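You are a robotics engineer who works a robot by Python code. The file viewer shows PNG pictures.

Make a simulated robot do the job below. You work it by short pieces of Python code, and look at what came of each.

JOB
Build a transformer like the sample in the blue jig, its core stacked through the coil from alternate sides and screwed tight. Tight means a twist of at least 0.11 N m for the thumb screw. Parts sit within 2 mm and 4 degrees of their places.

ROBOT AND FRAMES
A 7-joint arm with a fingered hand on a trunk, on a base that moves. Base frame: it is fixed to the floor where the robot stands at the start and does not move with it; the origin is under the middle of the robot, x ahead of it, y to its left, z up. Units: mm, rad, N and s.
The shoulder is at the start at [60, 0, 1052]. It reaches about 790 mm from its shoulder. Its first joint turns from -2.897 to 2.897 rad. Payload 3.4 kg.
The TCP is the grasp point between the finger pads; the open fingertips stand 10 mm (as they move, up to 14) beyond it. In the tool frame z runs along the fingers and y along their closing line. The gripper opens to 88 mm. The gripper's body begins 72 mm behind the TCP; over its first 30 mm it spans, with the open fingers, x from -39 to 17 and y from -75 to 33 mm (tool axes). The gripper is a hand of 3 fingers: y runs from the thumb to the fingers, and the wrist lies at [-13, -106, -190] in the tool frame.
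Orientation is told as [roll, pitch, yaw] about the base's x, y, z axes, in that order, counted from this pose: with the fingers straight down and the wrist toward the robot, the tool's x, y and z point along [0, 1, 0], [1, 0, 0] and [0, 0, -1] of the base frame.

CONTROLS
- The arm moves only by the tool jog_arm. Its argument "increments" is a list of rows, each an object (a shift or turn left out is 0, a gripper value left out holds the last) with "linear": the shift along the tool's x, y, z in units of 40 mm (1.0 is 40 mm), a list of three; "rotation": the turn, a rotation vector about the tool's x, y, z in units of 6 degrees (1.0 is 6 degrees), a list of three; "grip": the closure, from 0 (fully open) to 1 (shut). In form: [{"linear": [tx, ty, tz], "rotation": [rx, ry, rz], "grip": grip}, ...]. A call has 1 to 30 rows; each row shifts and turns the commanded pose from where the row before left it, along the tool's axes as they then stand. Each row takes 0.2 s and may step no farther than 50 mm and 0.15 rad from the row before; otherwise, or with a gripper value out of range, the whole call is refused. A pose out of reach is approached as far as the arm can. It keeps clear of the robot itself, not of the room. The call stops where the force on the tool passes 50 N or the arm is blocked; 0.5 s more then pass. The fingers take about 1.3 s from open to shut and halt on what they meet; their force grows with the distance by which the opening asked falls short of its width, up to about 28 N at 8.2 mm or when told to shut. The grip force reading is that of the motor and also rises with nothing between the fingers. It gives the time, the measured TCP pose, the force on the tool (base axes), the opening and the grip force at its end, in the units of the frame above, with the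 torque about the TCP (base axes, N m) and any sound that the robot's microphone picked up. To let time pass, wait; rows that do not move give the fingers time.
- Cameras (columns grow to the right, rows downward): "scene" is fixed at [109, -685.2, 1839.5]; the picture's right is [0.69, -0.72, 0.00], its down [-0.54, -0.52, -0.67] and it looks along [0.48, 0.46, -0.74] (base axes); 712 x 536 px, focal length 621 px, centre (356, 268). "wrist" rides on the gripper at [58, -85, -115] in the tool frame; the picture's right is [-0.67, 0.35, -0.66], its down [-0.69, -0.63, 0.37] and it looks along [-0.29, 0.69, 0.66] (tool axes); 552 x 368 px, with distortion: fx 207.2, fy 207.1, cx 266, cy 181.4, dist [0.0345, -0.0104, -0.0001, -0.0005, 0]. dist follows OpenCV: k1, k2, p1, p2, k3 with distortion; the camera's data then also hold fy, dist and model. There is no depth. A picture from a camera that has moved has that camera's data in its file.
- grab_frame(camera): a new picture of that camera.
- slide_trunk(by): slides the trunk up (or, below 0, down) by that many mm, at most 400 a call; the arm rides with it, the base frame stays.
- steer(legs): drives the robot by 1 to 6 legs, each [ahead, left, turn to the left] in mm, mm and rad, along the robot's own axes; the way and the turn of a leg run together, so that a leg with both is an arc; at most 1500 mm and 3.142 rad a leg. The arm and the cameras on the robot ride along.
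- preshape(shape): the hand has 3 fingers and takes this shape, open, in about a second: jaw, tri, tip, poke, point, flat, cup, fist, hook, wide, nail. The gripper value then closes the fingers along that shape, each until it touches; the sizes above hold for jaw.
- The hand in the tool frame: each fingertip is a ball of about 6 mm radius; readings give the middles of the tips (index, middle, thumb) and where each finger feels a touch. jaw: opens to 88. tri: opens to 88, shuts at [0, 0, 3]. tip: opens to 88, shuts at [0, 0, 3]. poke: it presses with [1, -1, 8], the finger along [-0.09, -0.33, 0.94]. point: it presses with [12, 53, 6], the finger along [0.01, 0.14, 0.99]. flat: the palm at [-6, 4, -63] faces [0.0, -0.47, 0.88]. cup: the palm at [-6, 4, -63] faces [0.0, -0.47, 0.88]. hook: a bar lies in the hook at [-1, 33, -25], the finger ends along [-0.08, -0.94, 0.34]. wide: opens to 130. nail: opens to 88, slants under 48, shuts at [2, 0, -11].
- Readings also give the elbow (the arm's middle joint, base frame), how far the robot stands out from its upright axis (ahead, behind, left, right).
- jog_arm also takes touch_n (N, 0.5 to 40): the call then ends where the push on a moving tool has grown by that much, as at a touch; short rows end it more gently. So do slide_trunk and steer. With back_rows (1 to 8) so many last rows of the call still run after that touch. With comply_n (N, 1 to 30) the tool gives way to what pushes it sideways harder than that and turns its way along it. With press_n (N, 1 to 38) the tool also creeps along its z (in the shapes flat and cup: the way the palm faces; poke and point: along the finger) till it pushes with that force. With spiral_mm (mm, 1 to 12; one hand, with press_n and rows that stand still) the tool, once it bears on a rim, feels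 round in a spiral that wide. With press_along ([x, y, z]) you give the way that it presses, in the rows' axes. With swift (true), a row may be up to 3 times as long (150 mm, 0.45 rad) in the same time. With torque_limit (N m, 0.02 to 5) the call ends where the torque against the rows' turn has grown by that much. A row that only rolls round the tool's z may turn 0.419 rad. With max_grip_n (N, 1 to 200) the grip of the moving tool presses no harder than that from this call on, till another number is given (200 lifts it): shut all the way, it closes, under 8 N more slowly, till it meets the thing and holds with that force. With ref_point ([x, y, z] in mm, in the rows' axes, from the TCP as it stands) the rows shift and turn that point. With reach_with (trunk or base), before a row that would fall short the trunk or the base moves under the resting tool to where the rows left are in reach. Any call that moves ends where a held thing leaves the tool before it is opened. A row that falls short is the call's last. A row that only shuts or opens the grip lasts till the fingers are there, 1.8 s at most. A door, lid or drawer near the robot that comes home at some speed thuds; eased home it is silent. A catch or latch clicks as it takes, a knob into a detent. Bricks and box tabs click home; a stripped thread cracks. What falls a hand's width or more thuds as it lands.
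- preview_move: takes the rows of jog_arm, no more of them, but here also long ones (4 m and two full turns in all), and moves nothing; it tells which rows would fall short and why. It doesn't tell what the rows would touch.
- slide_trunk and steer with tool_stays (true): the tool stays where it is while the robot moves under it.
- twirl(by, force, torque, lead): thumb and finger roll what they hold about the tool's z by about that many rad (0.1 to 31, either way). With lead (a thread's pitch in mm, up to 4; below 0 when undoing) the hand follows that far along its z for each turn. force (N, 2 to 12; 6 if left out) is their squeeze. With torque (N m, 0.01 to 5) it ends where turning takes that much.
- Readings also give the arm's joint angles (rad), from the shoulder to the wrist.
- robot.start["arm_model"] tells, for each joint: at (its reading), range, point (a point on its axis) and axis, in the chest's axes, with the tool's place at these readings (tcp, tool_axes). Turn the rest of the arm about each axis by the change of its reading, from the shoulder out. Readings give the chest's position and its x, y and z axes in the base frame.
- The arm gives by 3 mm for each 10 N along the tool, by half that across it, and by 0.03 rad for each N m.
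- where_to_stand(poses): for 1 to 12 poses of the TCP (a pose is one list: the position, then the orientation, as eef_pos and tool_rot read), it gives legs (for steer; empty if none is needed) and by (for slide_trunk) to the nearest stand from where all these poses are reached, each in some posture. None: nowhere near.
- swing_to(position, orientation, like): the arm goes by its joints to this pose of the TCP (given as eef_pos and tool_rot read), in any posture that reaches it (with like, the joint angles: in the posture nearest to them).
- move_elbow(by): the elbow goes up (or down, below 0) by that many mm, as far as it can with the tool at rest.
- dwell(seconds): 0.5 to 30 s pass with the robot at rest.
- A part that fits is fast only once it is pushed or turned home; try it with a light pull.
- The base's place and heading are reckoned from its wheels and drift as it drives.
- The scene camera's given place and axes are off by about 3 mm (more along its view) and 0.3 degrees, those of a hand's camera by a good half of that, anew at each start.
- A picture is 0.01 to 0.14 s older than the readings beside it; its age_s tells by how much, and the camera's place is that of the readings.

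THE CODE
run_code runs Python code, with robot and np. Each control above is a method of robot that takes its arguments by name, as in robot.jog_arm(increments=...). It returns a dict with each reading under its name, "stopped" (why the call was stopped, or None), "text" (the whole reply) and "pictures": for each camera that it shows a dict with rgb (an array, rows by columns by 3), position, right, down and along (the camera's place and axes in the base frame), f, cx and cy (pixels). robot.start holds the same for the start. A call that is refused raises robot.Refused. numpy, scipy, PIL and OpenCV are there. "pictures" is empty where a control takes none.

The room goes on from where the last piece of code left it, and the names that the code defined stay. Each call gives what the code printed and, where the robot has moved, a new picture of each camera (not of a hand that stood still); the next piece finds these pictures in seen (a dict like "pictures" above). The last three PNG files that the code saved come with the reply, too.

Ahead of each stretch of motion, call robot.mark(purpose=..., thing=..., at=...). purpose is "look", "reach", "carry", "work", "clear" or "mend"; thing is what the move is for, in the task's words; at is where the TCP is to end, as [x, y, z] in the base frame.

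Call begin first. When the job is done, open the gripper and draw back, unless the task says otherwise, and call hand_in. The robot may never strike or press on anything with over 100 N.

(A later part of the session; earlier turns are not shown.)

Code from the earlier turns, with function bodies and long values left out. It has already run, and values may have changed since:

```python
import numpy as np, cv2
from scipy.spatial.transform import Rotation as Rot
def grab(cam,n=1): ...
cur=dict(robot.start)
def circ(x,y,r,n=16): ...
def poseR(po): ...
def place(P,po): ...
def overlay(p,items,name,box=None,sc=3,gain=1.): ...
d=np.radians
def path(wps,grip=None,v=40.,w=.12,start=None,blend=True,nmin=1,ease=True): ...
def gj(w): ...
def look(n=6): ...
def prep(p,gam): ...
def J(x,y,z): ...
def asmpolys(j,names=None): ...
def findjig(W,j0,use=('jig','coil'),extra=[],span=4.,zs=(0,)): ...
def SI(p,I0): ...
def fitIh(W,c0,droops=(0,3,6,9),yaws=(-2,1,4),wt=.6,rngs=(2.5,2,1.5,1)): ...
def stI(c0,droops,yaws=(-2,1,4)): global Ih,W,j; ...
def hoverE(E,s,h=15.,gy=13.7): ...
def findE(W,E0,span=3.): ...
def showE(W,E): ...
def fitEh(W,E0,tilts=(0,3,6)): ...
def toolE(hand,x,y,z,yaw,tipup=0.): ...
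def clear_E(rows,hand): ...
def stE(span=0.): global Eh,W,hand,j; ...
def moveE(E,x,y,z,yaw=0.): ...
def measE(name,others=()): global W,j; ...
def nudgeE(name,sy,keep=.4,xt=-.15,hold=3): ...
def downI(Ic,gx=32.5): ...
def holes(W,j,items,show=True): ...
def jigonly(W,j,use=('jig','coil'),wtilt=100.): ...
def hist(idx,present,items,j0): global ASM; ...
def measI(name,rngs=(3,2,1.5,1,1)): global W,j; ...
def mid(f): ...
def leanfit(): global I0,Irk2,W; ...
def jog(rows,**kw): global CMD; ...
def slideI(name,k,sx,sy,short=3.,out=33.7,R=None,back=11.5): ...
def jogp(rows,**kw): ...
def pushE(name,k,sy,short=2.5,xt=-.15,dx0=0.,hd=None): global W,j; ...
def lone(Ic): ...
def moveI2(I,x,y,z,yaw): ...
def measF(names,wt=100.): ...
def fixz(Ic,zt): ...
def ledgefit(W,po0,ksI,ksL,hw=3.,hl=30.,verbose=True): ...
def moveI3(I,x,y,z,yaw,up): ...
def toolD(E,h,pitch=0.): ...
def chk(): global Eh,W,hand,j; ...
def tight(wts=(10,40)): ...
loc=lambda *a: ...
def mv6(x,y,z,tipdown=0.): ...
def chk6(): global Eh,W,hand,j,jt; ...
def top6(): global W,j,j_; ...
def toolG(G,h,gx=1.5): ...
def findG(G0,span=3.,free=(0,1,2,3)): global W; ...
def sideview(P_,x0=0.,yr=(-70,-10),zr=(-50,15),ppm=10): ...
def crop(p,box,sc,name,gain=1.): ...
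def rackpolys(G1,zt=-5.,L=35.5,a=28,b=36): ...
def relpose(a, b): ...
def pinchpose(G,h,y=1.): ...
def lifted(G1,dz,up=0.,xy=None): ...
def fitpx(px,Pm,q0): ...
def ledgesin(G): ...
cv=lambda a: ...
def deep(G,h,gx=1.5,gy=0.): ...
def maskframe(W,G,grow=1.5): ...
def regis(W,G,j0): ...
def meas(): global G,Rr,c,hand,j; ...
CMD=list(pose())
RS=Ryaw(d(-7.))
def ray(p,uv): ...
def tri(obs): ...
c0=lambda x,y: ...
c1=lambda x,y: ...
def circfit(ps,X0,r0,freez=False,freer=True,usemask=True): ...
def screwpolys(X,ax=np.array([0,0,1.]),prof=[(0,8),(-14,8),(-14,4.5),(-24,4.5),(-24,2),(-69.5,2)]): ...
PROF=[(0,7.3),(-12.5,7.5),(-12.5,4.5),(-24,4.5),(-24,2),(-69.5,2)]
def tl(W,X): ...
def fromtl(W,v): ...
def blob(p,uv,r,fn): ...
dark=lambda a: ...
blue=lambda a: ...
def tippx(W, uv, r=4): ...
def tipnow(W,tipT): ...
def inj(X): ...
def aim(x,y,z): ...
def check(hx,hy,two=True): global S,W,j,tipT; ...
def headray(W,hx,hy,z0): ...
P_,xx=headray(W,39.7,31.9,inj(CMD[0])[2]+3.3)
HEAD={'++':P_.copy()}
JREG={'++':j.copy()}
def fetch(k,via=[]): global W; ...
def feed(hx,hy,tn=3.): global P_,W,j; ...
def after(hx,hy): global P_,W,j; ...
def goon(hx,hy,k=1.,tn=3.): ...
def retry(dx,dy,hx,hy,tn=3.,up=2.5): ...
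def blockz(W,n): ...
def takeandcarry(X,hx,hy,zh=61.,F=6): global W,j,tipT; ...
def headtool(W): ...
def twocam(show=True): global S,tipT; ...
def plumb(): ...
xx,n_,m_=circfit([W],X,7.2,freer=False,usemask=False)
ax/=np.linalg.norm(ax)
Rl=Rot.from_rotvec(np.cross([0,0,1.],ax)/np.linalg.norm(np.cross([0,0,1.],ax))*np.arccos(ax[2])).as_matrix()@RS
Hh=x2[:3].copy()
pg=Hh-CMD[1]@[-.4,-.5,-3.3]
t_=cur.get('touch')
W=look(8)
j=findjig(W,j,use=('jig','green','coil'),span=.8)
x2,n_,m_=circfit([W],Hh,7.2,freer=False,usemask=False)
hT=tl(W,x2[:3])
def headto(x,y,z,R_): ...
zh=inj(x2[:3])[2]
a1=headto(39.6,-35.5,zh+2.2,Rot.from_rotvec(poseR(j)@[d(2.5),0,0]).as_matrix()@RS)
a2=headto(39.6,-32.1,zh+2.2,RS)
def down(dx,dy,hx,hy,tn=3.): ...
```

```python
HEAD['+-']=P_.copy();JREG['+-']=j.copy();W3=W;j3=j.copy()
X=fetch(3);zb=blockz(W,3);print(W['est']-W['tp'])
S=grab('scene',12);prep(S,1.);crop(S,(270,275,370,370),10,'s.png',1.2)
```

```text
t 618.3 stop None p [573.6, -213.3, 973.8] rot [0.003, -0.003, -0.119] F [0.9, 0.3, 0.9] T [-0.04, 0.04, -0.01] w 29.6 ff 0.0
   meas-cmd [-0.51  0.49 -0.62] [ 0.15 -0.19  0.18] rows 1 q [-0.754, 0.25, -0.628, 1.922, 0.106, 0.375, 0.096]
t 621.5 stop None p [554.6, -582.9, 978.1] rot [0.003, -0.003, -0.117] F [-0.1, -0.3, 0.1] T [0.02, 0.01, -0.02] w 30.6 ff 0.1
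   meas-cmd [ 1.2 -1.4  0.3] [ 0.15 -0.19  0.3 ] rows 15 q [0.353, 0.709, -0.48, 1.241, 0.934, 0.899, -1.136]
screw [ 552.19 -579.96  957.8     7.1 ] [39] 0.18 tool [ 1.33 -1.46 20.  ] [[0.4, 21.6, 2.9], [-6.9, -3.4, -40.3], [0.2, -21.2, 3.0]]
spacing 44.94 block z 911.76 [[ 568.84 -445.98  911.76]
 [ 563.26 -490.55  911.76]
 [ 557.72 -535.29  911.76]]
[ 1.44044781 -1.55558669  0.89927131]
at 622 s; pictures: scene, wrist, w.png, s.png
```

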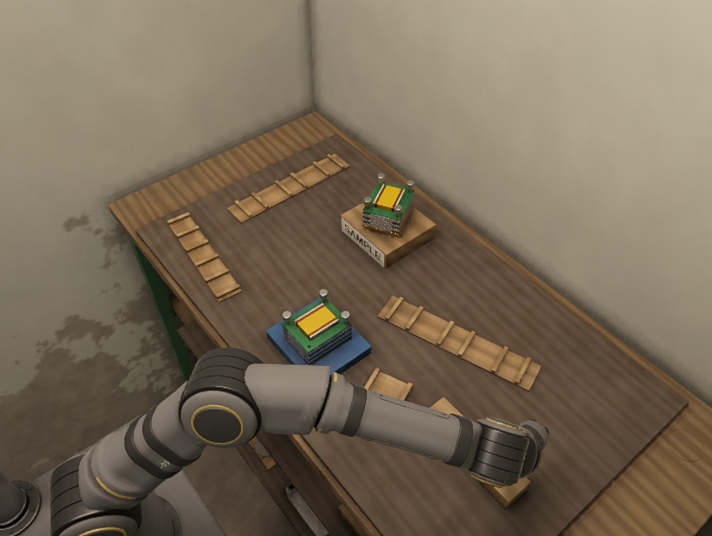

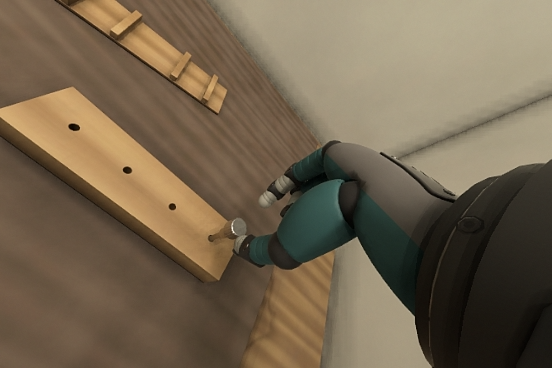

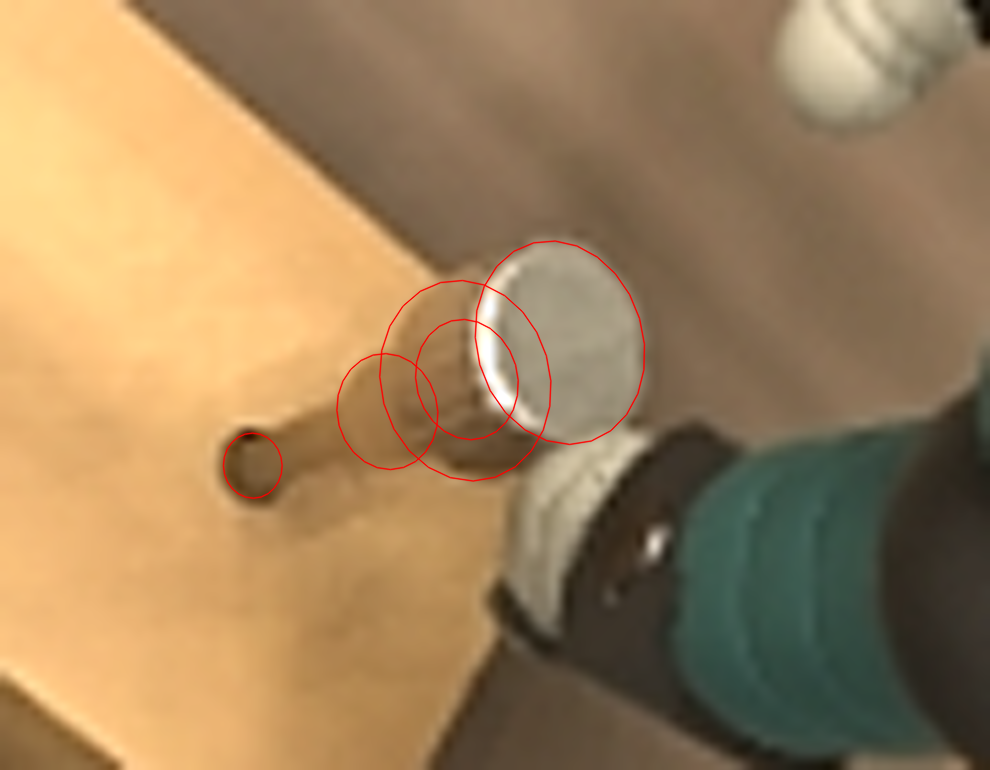

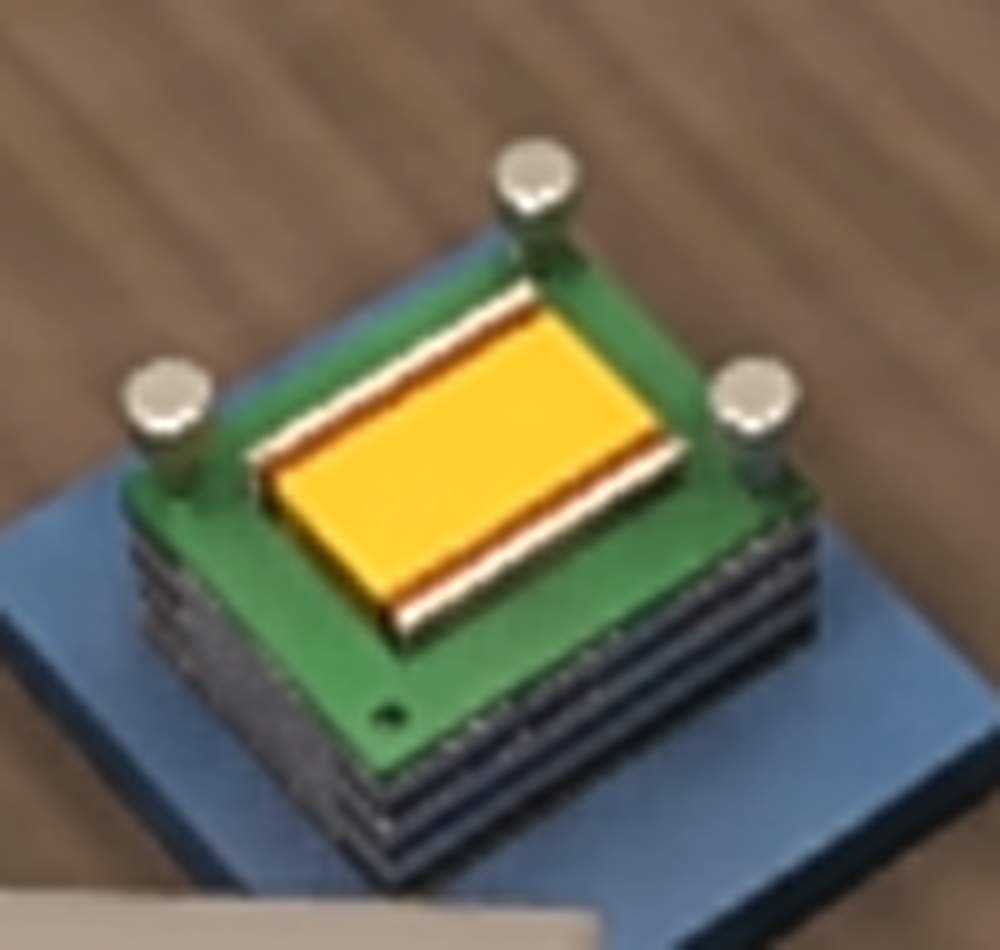

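```python
Wk=W;jk=j.copy()
def sceneto(S,j):
    js=findjig(S,j,use=('jig','green','coil'),span=3.)
    Q=poseR(j)@poseR(js).T;S2=dict(S);S2['position']=j[:3]+Q@(S['position']-js[:3])
    for k in('right','down','along'): S2[k]=Q@np.array(S[k])
    return S2
j=j3.copy();S2=sceneto(S,j)
out=[]
for n,(x_,y_) in{'++':(39.6,31.9),'-+':(-40.4,31.9)}.items():
    xx,n_,m_=circfit([W3,S2],J(x_,y_,76),7.3,freez=True,usemask=False);print(n,inj(xx[:3]).round(2),xx[3].round(2),n_,round(m_,2));out.append(screwpolys(xx[:3],prof=PROF[:4]))
for n,(x_,y_) in{'++':(39.6,31.9),'-+':(-40.4,31.9),'+-':(39.6,-32.1)}.items():
    xx,n_,m_=circfit([S2],J(x_,y_,75),7.3,usemask=False);o=inj(S2['position']);v=inj(xx[:3])-o;t=np.dot(np.array([x_,y_])-o[:2],v[:2])/np.dot(v[:2],v[:2]);print(n,'scene only',(o+t*v).round(2))
overlay(W3,out,'w.png',gain=1.5,box=(15,130,235,320),sc=5)
j=jk
```

```text
jig 537.84 -175.07 908.57 yaw -7.11 {'n': 646, 'med': 0.153, 'inl': 0.82}
++ [40.21 31.86 72.4 ] 7.23 [48, 48] 0.14
-+ [-39.86  32.14  71.6 ] 7.13 [46, 48] 0.27
++ scene only [39.8  31.77 71.98]
-+ scene only [-40.17  31.78  72.24]
+- scene only [ 39.33 -31.89  71.96]
at 622 s; pictures: w.png
```

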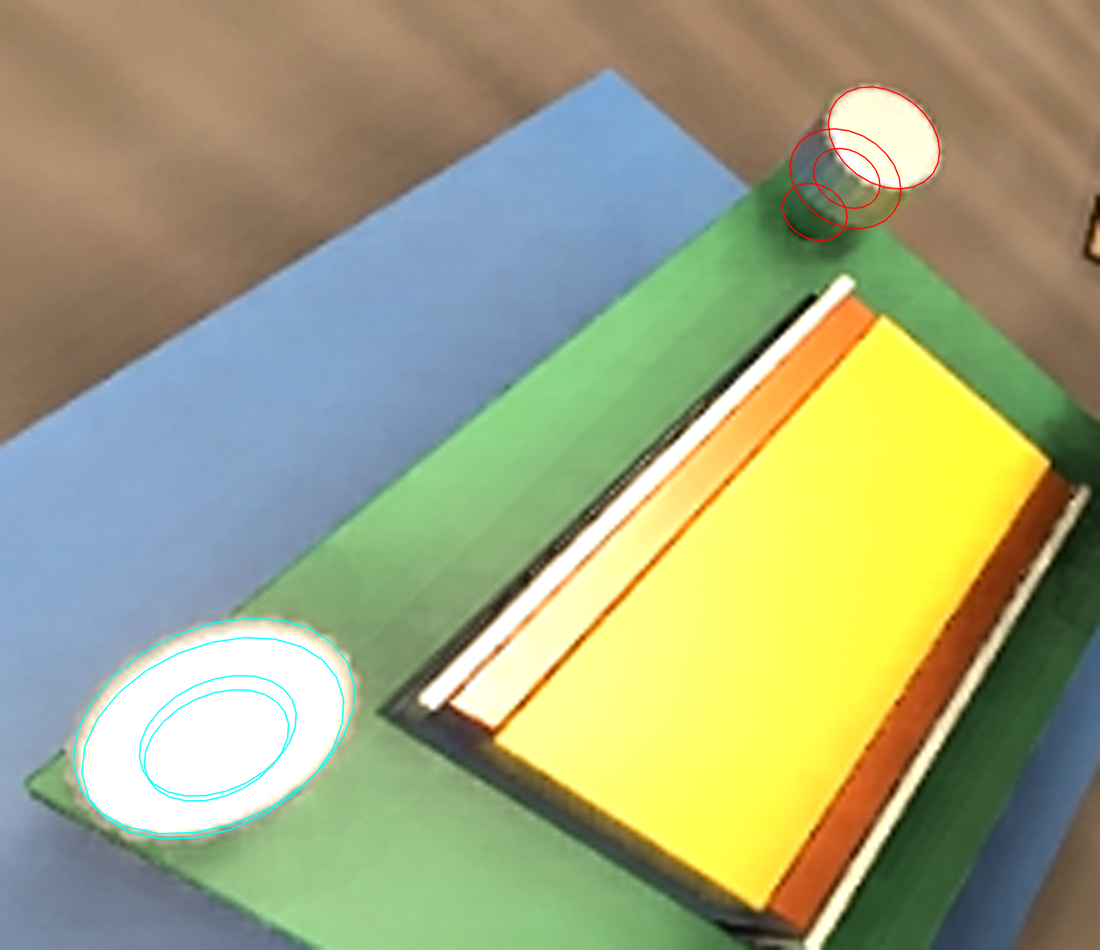

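```python
Xg=X+np.array([.6,-.6,0])+RS@[1.0,0,0]
hs_=takeandcarry(Xg,-40.5,-31.9,zh=60.,F=6)
Xt=twocam()
```

```text
t 624.5 stop None p [555.3, -581.6, 955.3] rot [0.003, -0.003, -0.119] F [-0.8, 0.6, -0.6] T [0.03, -0.02, -0.03] w 10.6 ff 5.8
   meas-cmd [ 2.14 -1.6   0.5 ] [ 0.15 -0.19  0.18] rows 7 q [0.363, 0.73, -0.452, 1.279, 0.963, 0.845, -1.183]
[[0.2, 10.7, 3.2], [-6.6, -3.7, -44.7], [-0.3, -12.7, 2.2]] [[1.0, 7.3, 3.2], None, [0.7, -6.9, 3.2]]
t 628.4 stop None p [493.7, -207.6, 1028.9] rot [0.002, -0.003, -0.119] F [-0.3, 0.0, -0.2] T [0.05, -0.01, 0.02] w 10.5 ff 6.2
   meas-cmd [-1.31 -1.56  0.11] [ 0.09 -0.18  0.18] rows 18 q [-0.307, -0.161, -0.08, 2.154, -0.283, 0.525, 0.417]
jig 539.19 -175.66 904.39 yaw -7.14 {'n': 676, 'med': 0.108, 'inl': 0.89}
tip in tool [-0.44 -2.1  65.5 ] in jig [-41.97 -35.97  58.89] [[0.2, 10.7, 3.2], [-6.4, -3.6, -48.7], [-0.2, -10.8, 1.8]] [[1.9, 7.3, 2.7], None, [1.0, -7.0, 2.9]]
  +- x 40.25 y -32.36 r 3.65 n 16 | per mm of z: -0.86 0.28
  -- x -40.48 y -31.65 r 3.11 n 16 | per mm of z: -0.44 0.28
jig 538.09 -174.85 907.97 yaw -7.09 {'n': 648, 'med': 0.18, 'inl': 0.81}
two cams: tip in jig [-42.92 -35.23  61.2 ] tool [ 0.31 -3.04 63.19] [array([ 0.08, -0.11]), array([-0.06,  0.02])] wrist only [-41.97 -35.97  58.89]
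at 628 s; pictures: scene, wrist, w.png, s.png
```

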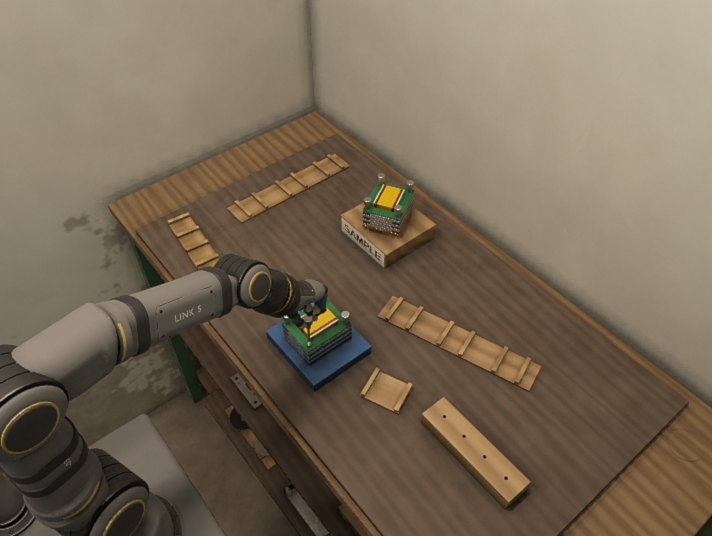

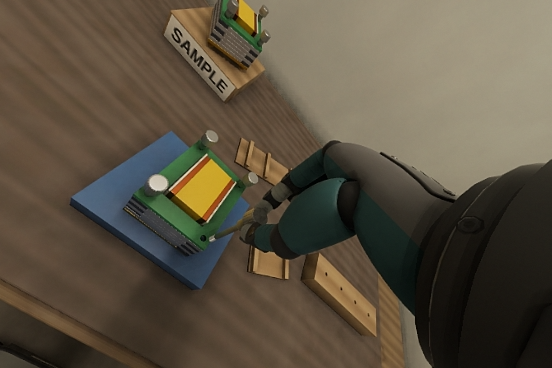

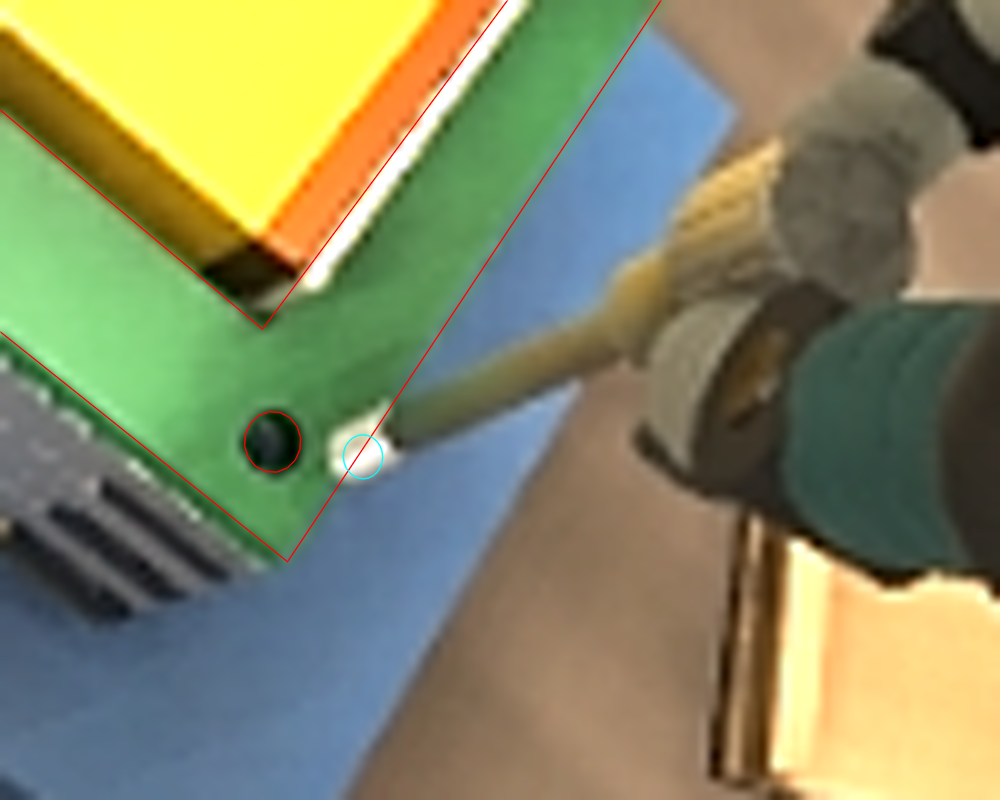

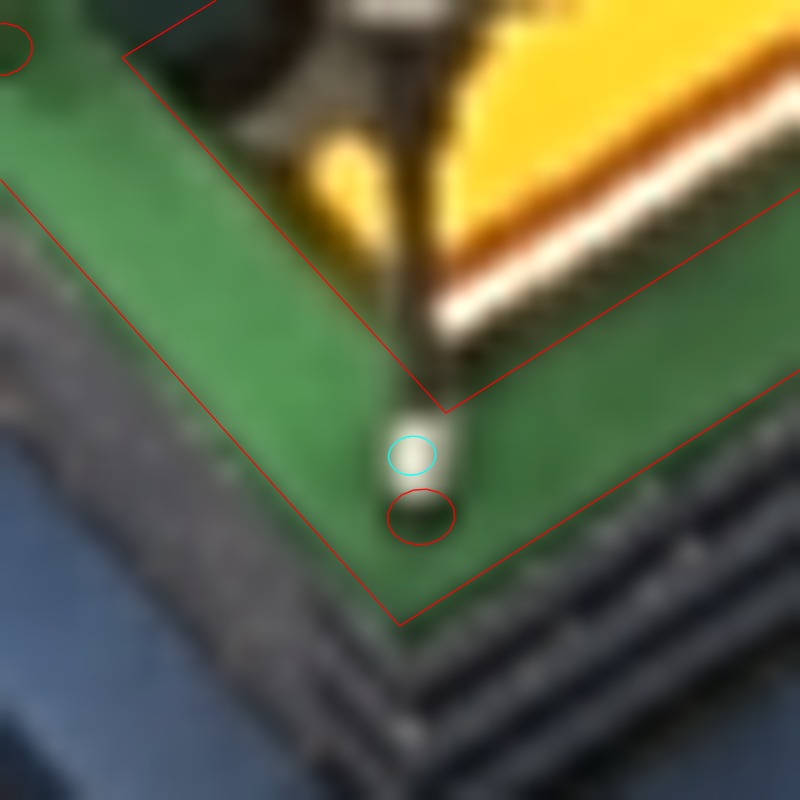

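```python
tipT=tl(W,Xt);tipT[2]+=.3;tipT,uv=tipnow(W,tipT)
Rn=plumb();hx,hy=-40.45,-31.9
xx,n_,m_=circfit([W],fromtl(W,[2,-.3,tipT[2]-68.5]),7.1,freer=False,usemask=False)
overlay(W,[screwpolys(xx[:3],(xx[:3]-fromtl(W,tipT))/68.5,prof=PROF)],'a.png',gain=1.7,box=(200,185,290,255),sc=12)
t1=(J(hx,hy,51.)-Rn@tipT,Rn)
robot.mark(purpose='carry',thing='thumb screw',at=[float(a) for a in t1[0]])
jogp(path([t1],v=4,w=.02,start=tuple(CMD))+[{}]*3);check(hx,hy,False);Xt=twocam();Rn=plumb()
```

```text
head [ 1.2   0.74 -5.01] tilt fix deg [ 0.43 -3.22  0.  ]
t 630.0 stop None p [494.2, -205.5, 1019.5] rot [0.016, -0.062, -0.116] F [0.9, 0.0, 0.1] T [0.0, -0.01, 0.0] w 10.5 ff 5.8
   meas-cmd [-0.29 -2.16  0.56] [ 0.04 -0.42  0.38] rows 8 q [-0.284, -0.178, -0.051, 2.224, -0.354, 0.422, 0.503]
jig 538.28 -175.82 903.72 yaw -7.05 {'n': 655, 'med': 0.131, 'inl': 0.91}
tip in tool [ 0.28 -2.81 63.49] in jig [-39.01 -31.39  51.69] off [1.44 0.51] [[0.2, 10.7, 3.2], [-6.4, -3.6, -48.7], [-0.2, -10.8, 1.8]] [[1.1, 7.0, 2.7], None, [1.0, -7.1, 3.2]]
jig 538.35 -174.54 907.29 yaw -7.06 {'n': 621, 'med': 0.173, 'inl': 0.79}
two cams: tip in jig [-39.36 -31.3   52.  ] tool [ 0.38 -3.13 63.16] [array([-0.09,  0.16]), array([ 0.04, -0.1 ])] wrist only [-39.01 -31.39  51.69]
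head [ 1.51  0.97 -4.94] tilt fix deg [ 0.2  -0.04  0.  ]
at 630 s; pictures: scene, wrist, a.png, w.png, s.png
```

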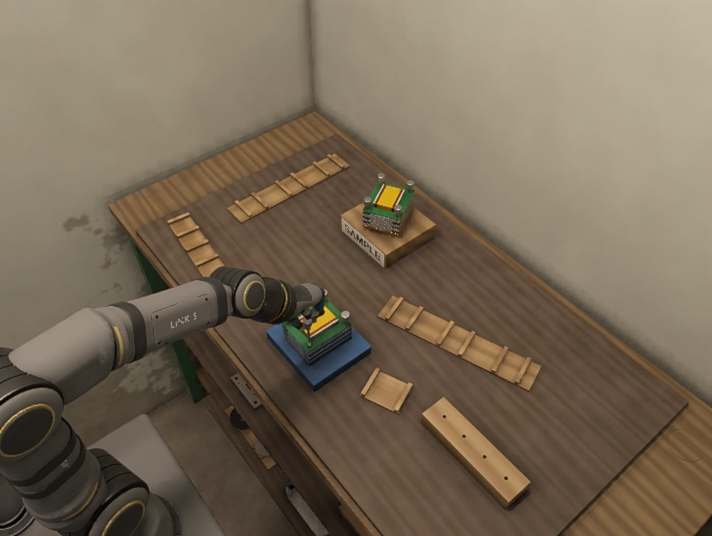

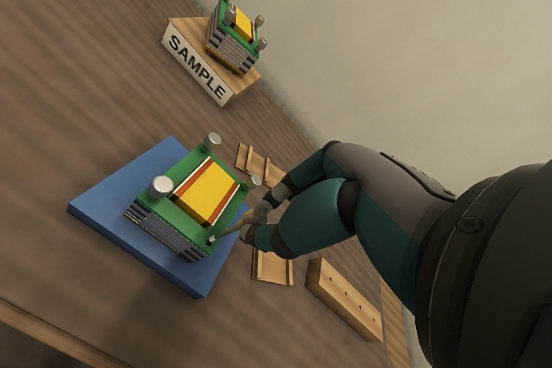

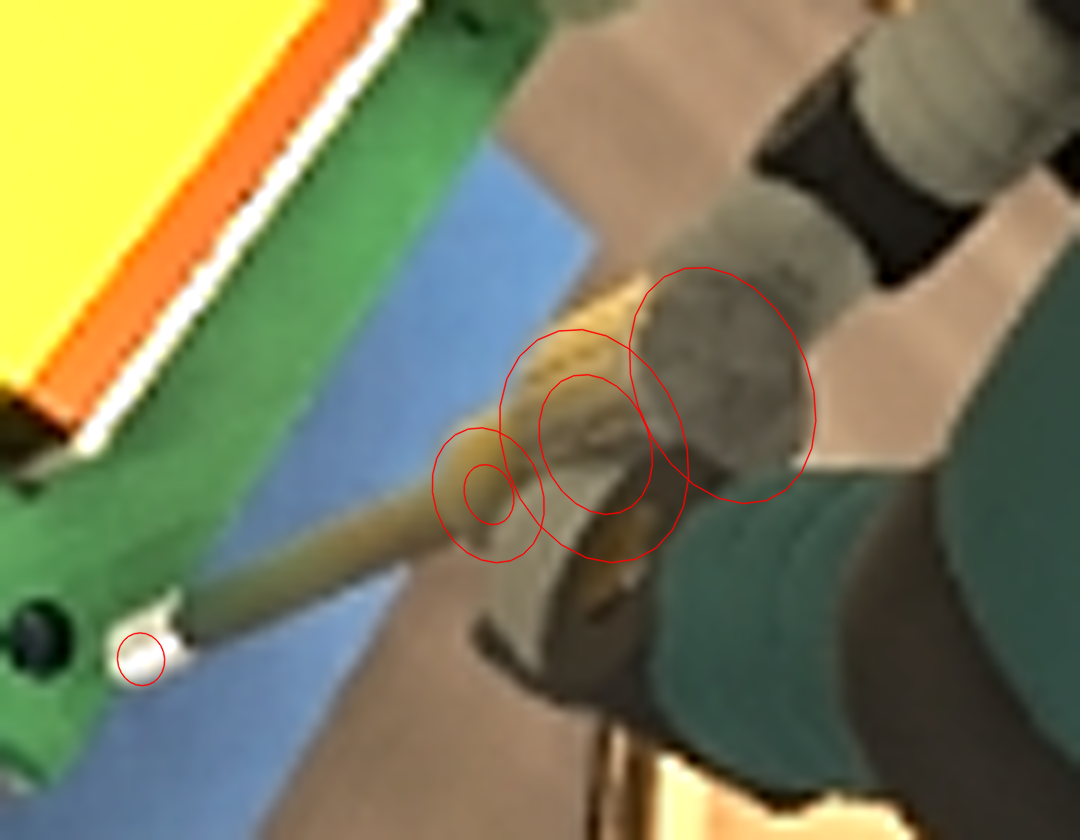

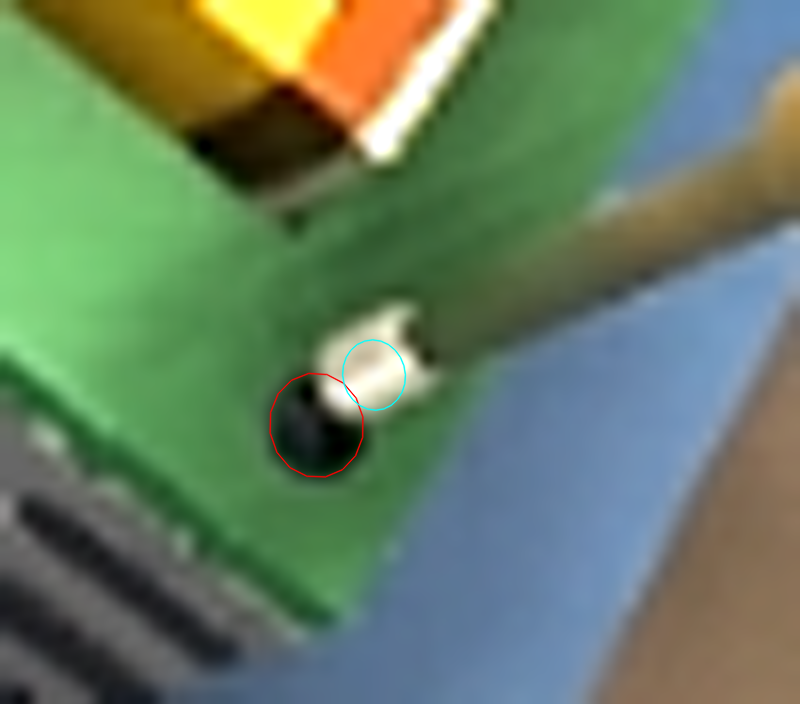

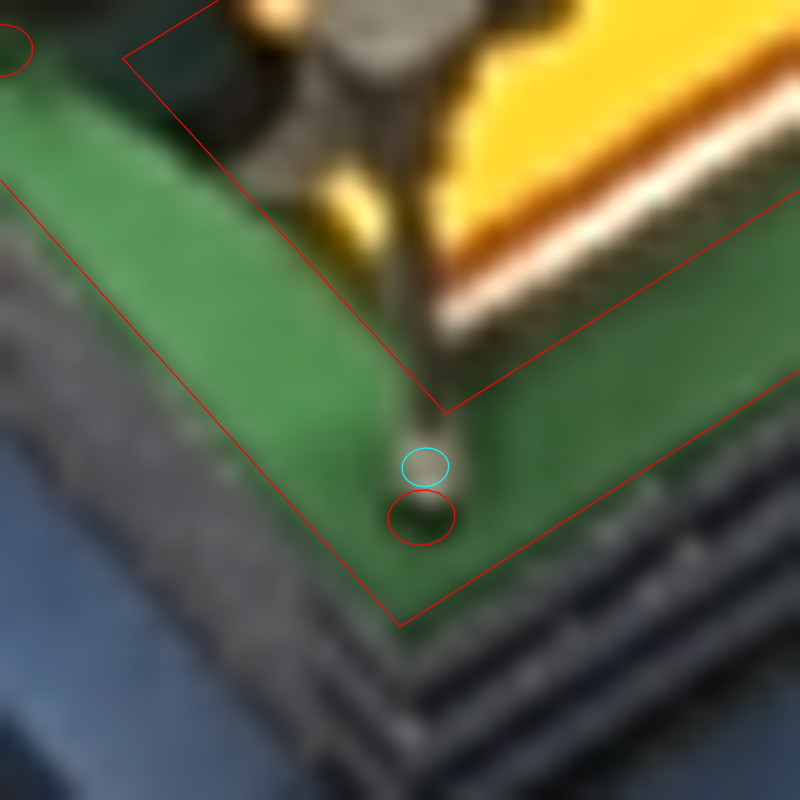

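```python
tipT=(tipT+tl(W,Xt))/2
t1=aim(hx+.15,hy+.05,50.4)
jogp(path([t1],v=2,start=tuple(CMD))+[{}]*3);check(hx,hy,False);Xt=twocam()
```

```text
t 630.9 stop None p [493.5, -206.5, 1017.2] rot [0.016, -0.062, -0.116] F [0.2, 0.4, -0.5] T [0.0, -0.03, 0.0] w 10.5 ff 6.4
   meas-cmd [-0.22 -2.85 -0.3 ] [ 0.04 -0.42  0.38] rows 4 q [-0.283, -0.18, -0.049, 2.232, -0.358, 0.415, 0.508]
jig 538.60 -176.13 904.06 yaw -7.01 {'n': 652, 'med': 0.134, 'inl': 0.93}
tip in tool [ 0.32 -2.98 63.32] in jig [-40.26 -31.5   50.07] off [0.19 0.4 ] [[0.2, 10.7, 3.2], [-6.4, -3.6, -48.7], [-0.2, -10.8, 1.8]] [[1.0, 7.0, 2.4], None, [1.8, -6.0, 2.8]]
jig 538.33 -174.56 907.33 yaw -7.05 {'n': 623, 'med': 0.2, 'inl': 0.79}
two cams: tip in jig [-40.45 -31.33  50.62] tool [ 0.51 -3.14 62.76] [array([ 0.05, -0.09]), array([-0.05,  0.02])] wrist only [-40.26 -31.5   50.07]
at 631 s; pictures: scene, wrist, w.png, s.png
```

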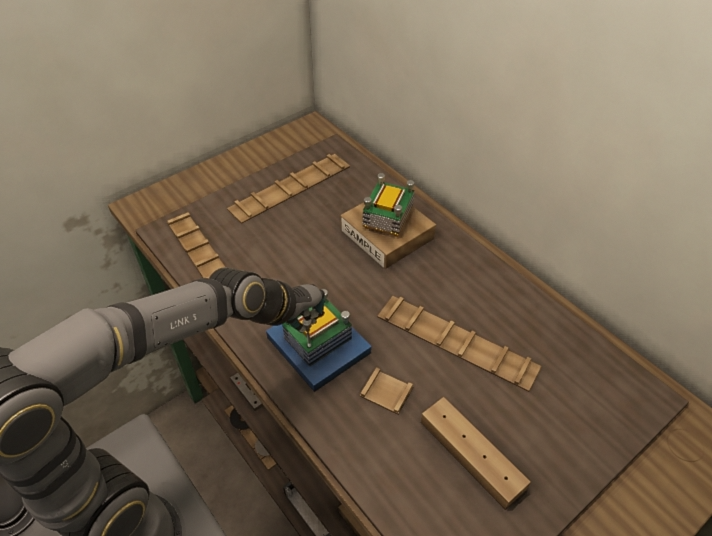

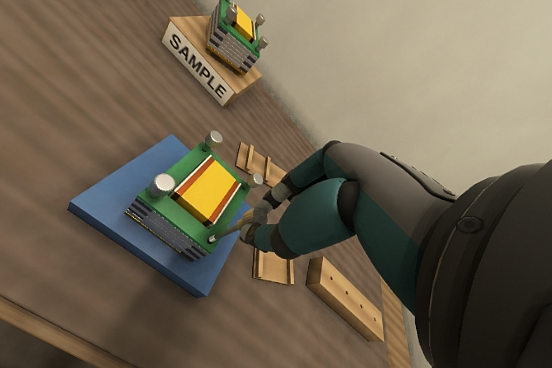

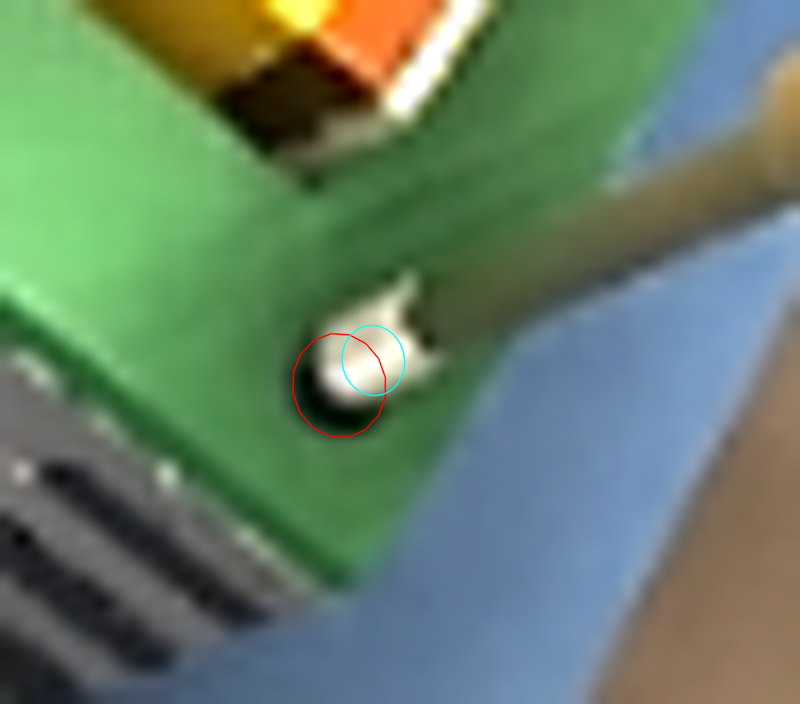

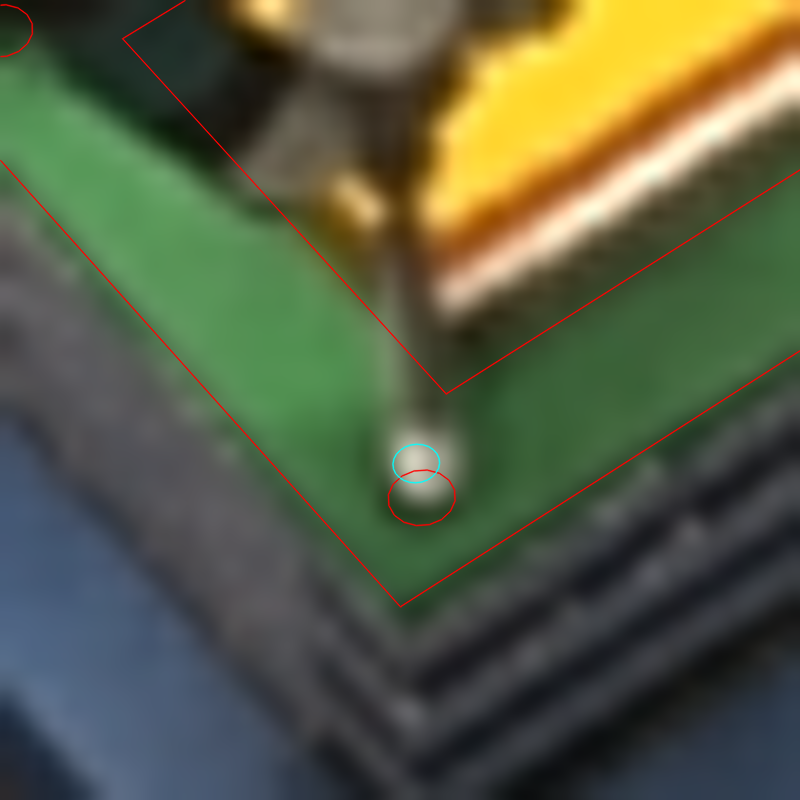

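```python
tipT=(tipT+tl(W,Xt))/2
z0=inj(fromtl(W,tipT))[2];t1=aim(-40.45,-31.8,z0-2);t2=aim(-40.45,-32.0,2.)
robot.mark(purpose='carry',thing='thumb screw',at=[float(a) for a in t2[0]])
jogp(path([(t1[0],t1[1],.5),(t1[0]-[0,0,6],t1[1],1),t2],v=3.5,start=tuple(CMD))+[{}],touch_n=3);after(-40.45,-32.05)
```

```text
t 632.1 stop stopped in row 4: the force on the tool changed by as much as was asked; the commanded pose now lies on the row's line, as far along as the tool got p [494.1, -205.2, 1016.5] rot [0.016, -0.062, -0.116] F [-0.7, -0.2, -0.4] T [0.03, 0.04, -0.03] w 10.6 ff 5.9
   meas-cmd [ 0.2  -1.32  0.27] [ 0.04 -0.42  0.38] rows 17 q [-0.281, -0.175, -0.045, 2.234, -0.361, 0.408, 0.513]
jig 538.35 -176.44 904.89 yaw -7.04 {'n': 641, 'med': 0.129, 'inl': 0.9}
[[0.2, 10.7, 3.2], [-6.4, -3.6, -48.7], [-0.1, -12.0, 1.2]] [[0.9, 7.5, 3.3], None, [0.9, -6.7, 3.0]] TCP in jig [-40.76 -32.68 111.34]
head in jig [-39.86 -31.03 117.47] tool [ 1.74  1.27 -6.04]
at 632 s; pictures: scene, wrist, w.png
```

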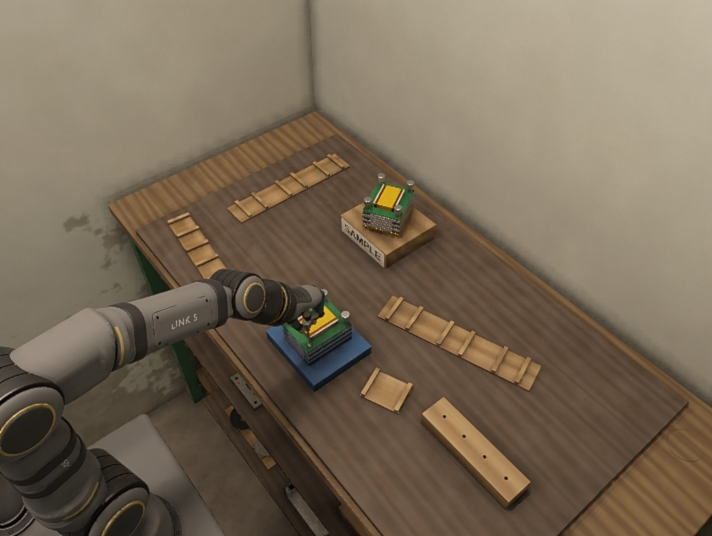

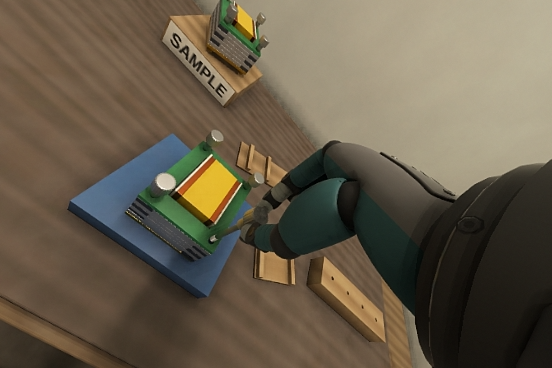

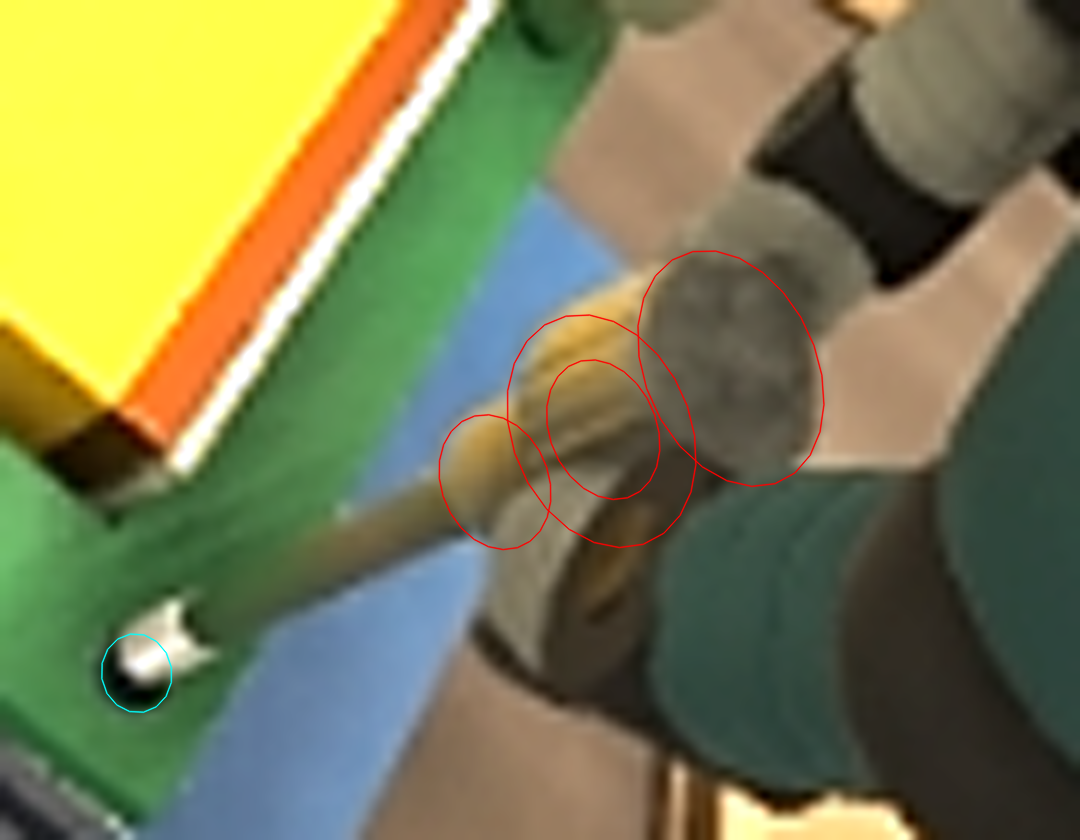

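```python
tipT,uv=tipnow(W,tipT);Xt=twocam()
u=uv.astype(int);overlay(W,[[place(np.c_[circ(-40.5,-31.65,3.),np.full(16,45.8)],j)],screwpolys(Xt,prof=[(3,2),(0,2),(-3,2)])],'w.png',gain=1.7,box=(u[0]-22,u[1]-22,u[0]+28,u[1]+22),sc=16)
```

```text
jig 538.37 -174.57 907.25 yaw -7.05 {'n': 606, 'med': 0.176, 'inl': 0.79}
two cams: tip in jig [-40.14 -31.28  49.99] tool [ 0.42 -3.13 61.29] [array([ 0.02, -0.04]), array([-0.03, -0.01])] wrist only [-39.26 -31.82  48.28]
at 632 s; pictures: s.png, w.png
```

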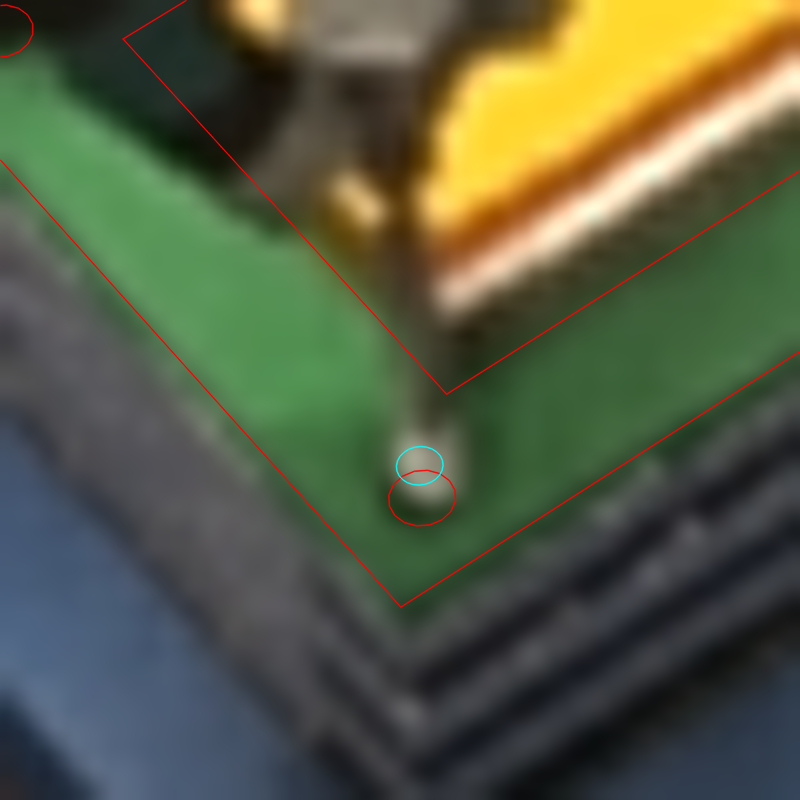

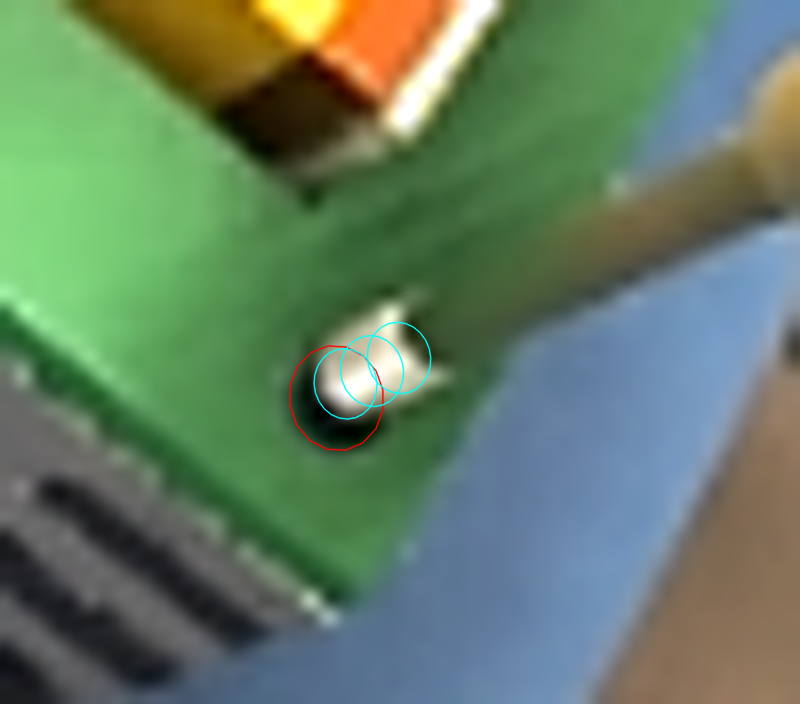

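```python
def retry(dx,dy,hx,hy,tn=3.,up=2.5,zend=66.):
    p1=CMD[0]+[0,0,up]+poseR(j)@[dx,dy,0];p2=p1.copy();p2[2]=j[2]+zend;R_=CMD[1]
    jogp(path([(p1,R_)],start=tuple(CMD))+[{}]*2+path([(p2,R_)],v=3.5,start=(p1,R_))+[{}],touch_n=tn);after(hx,hy)
retry(-.9,-.45,-40.45,-32.05,up=1.3,zend=64.5)
```

```text
t 634.9 stop stopped in row 11: the force on the tool changed by as much as was asked; the commanded pose now lies on the row's line, as far along as the tool got p [493.0, -206.3, 1000.1] rot [0.016, -0.062, -0.116] F [0.3, -0.2, 0.2] T [0.03, 0.01, -0.02] w 10.6 ff 5.8
   meas-cmd [ 0.05 -2.08  0.  ] [ 0.04 -0.42  0.38] rows 20 q [-0.26, -0.148, -0.03, 2.265, -0.401, 0.354, 0.557]
jig 537.74 -176.38 904.71 yaw -7.05 {'n': 622, 'med': 0.12, 'inl': 0.92}
[[0.2, 10.7, 3.2], [-6.4, -3.6, -48.7], [-0.5, -11.9, 2.7]] [[0.7, 6.9, 3.0], None, [1.6, -6.9, 3.4]] TCP in jig [-41.03 -33.13  95.39]
head in jig [-40.11 -31.46 101.55] tool [ 1.76  1.32 -6.07]
at 635 s; pictures: scene, wrist, w.png
```

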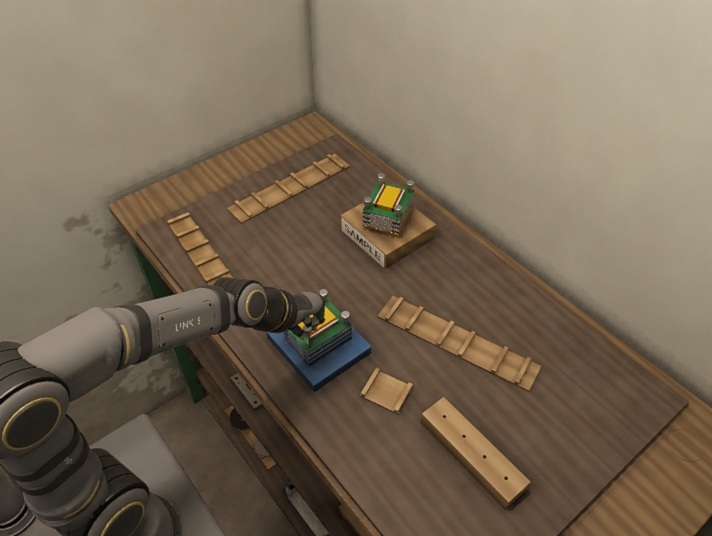

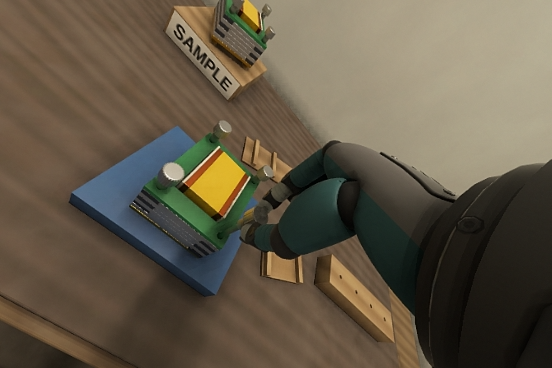

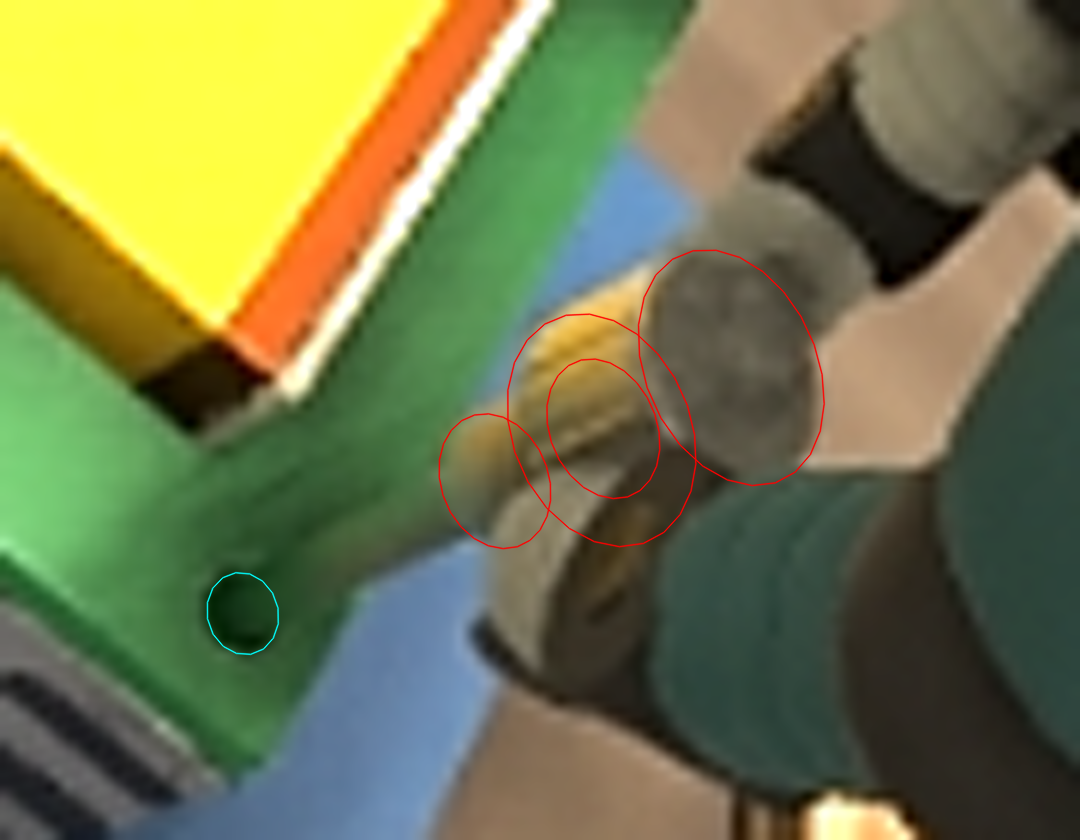

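```python
retry(-.1,-.8,-40.45,-32.05,up=1.5,zend=64.5)
```

```text
t 637.3 stop stopped in row 10: the force on the tool changed by as much as was asked; the commanded pose now lies on the row's line, as far along as the tool got p [492.5, -205.6, 988.6] rot [0.016, -0.062, -0.116] F [-0.9, 0.1, 1.4] T [-0.02, -0.03, -0.04] w 10.7 ff 6.0
   meas-cmd [-0.25 -0.6   0.  ] [ 0.04 -0.42  0.38] rows 15 q [-0.243, -0.129, -0.01, 2.288, -0.443, 0.316, 0.604]
jig 538.17 -177.42 905.17 yaw -7.08 {'n': 605, 'med': 0.123, 'inl': 0.91}
[[0.2, 10.7, 3.2], [-6.4, -3.6, -48.7], [0.3, -10.8, 2.4]] [[0.7, 6.9, 3.0], None, [0.9, -7.1, 2.6]] TCP in jig [-41.68 -32.97  83.43]
head in jig [-40.11 -31.45  89.47] tool [ 1.59  1.94 -5.91]
at 637 s; pictures: scene, wrist, w.png
```

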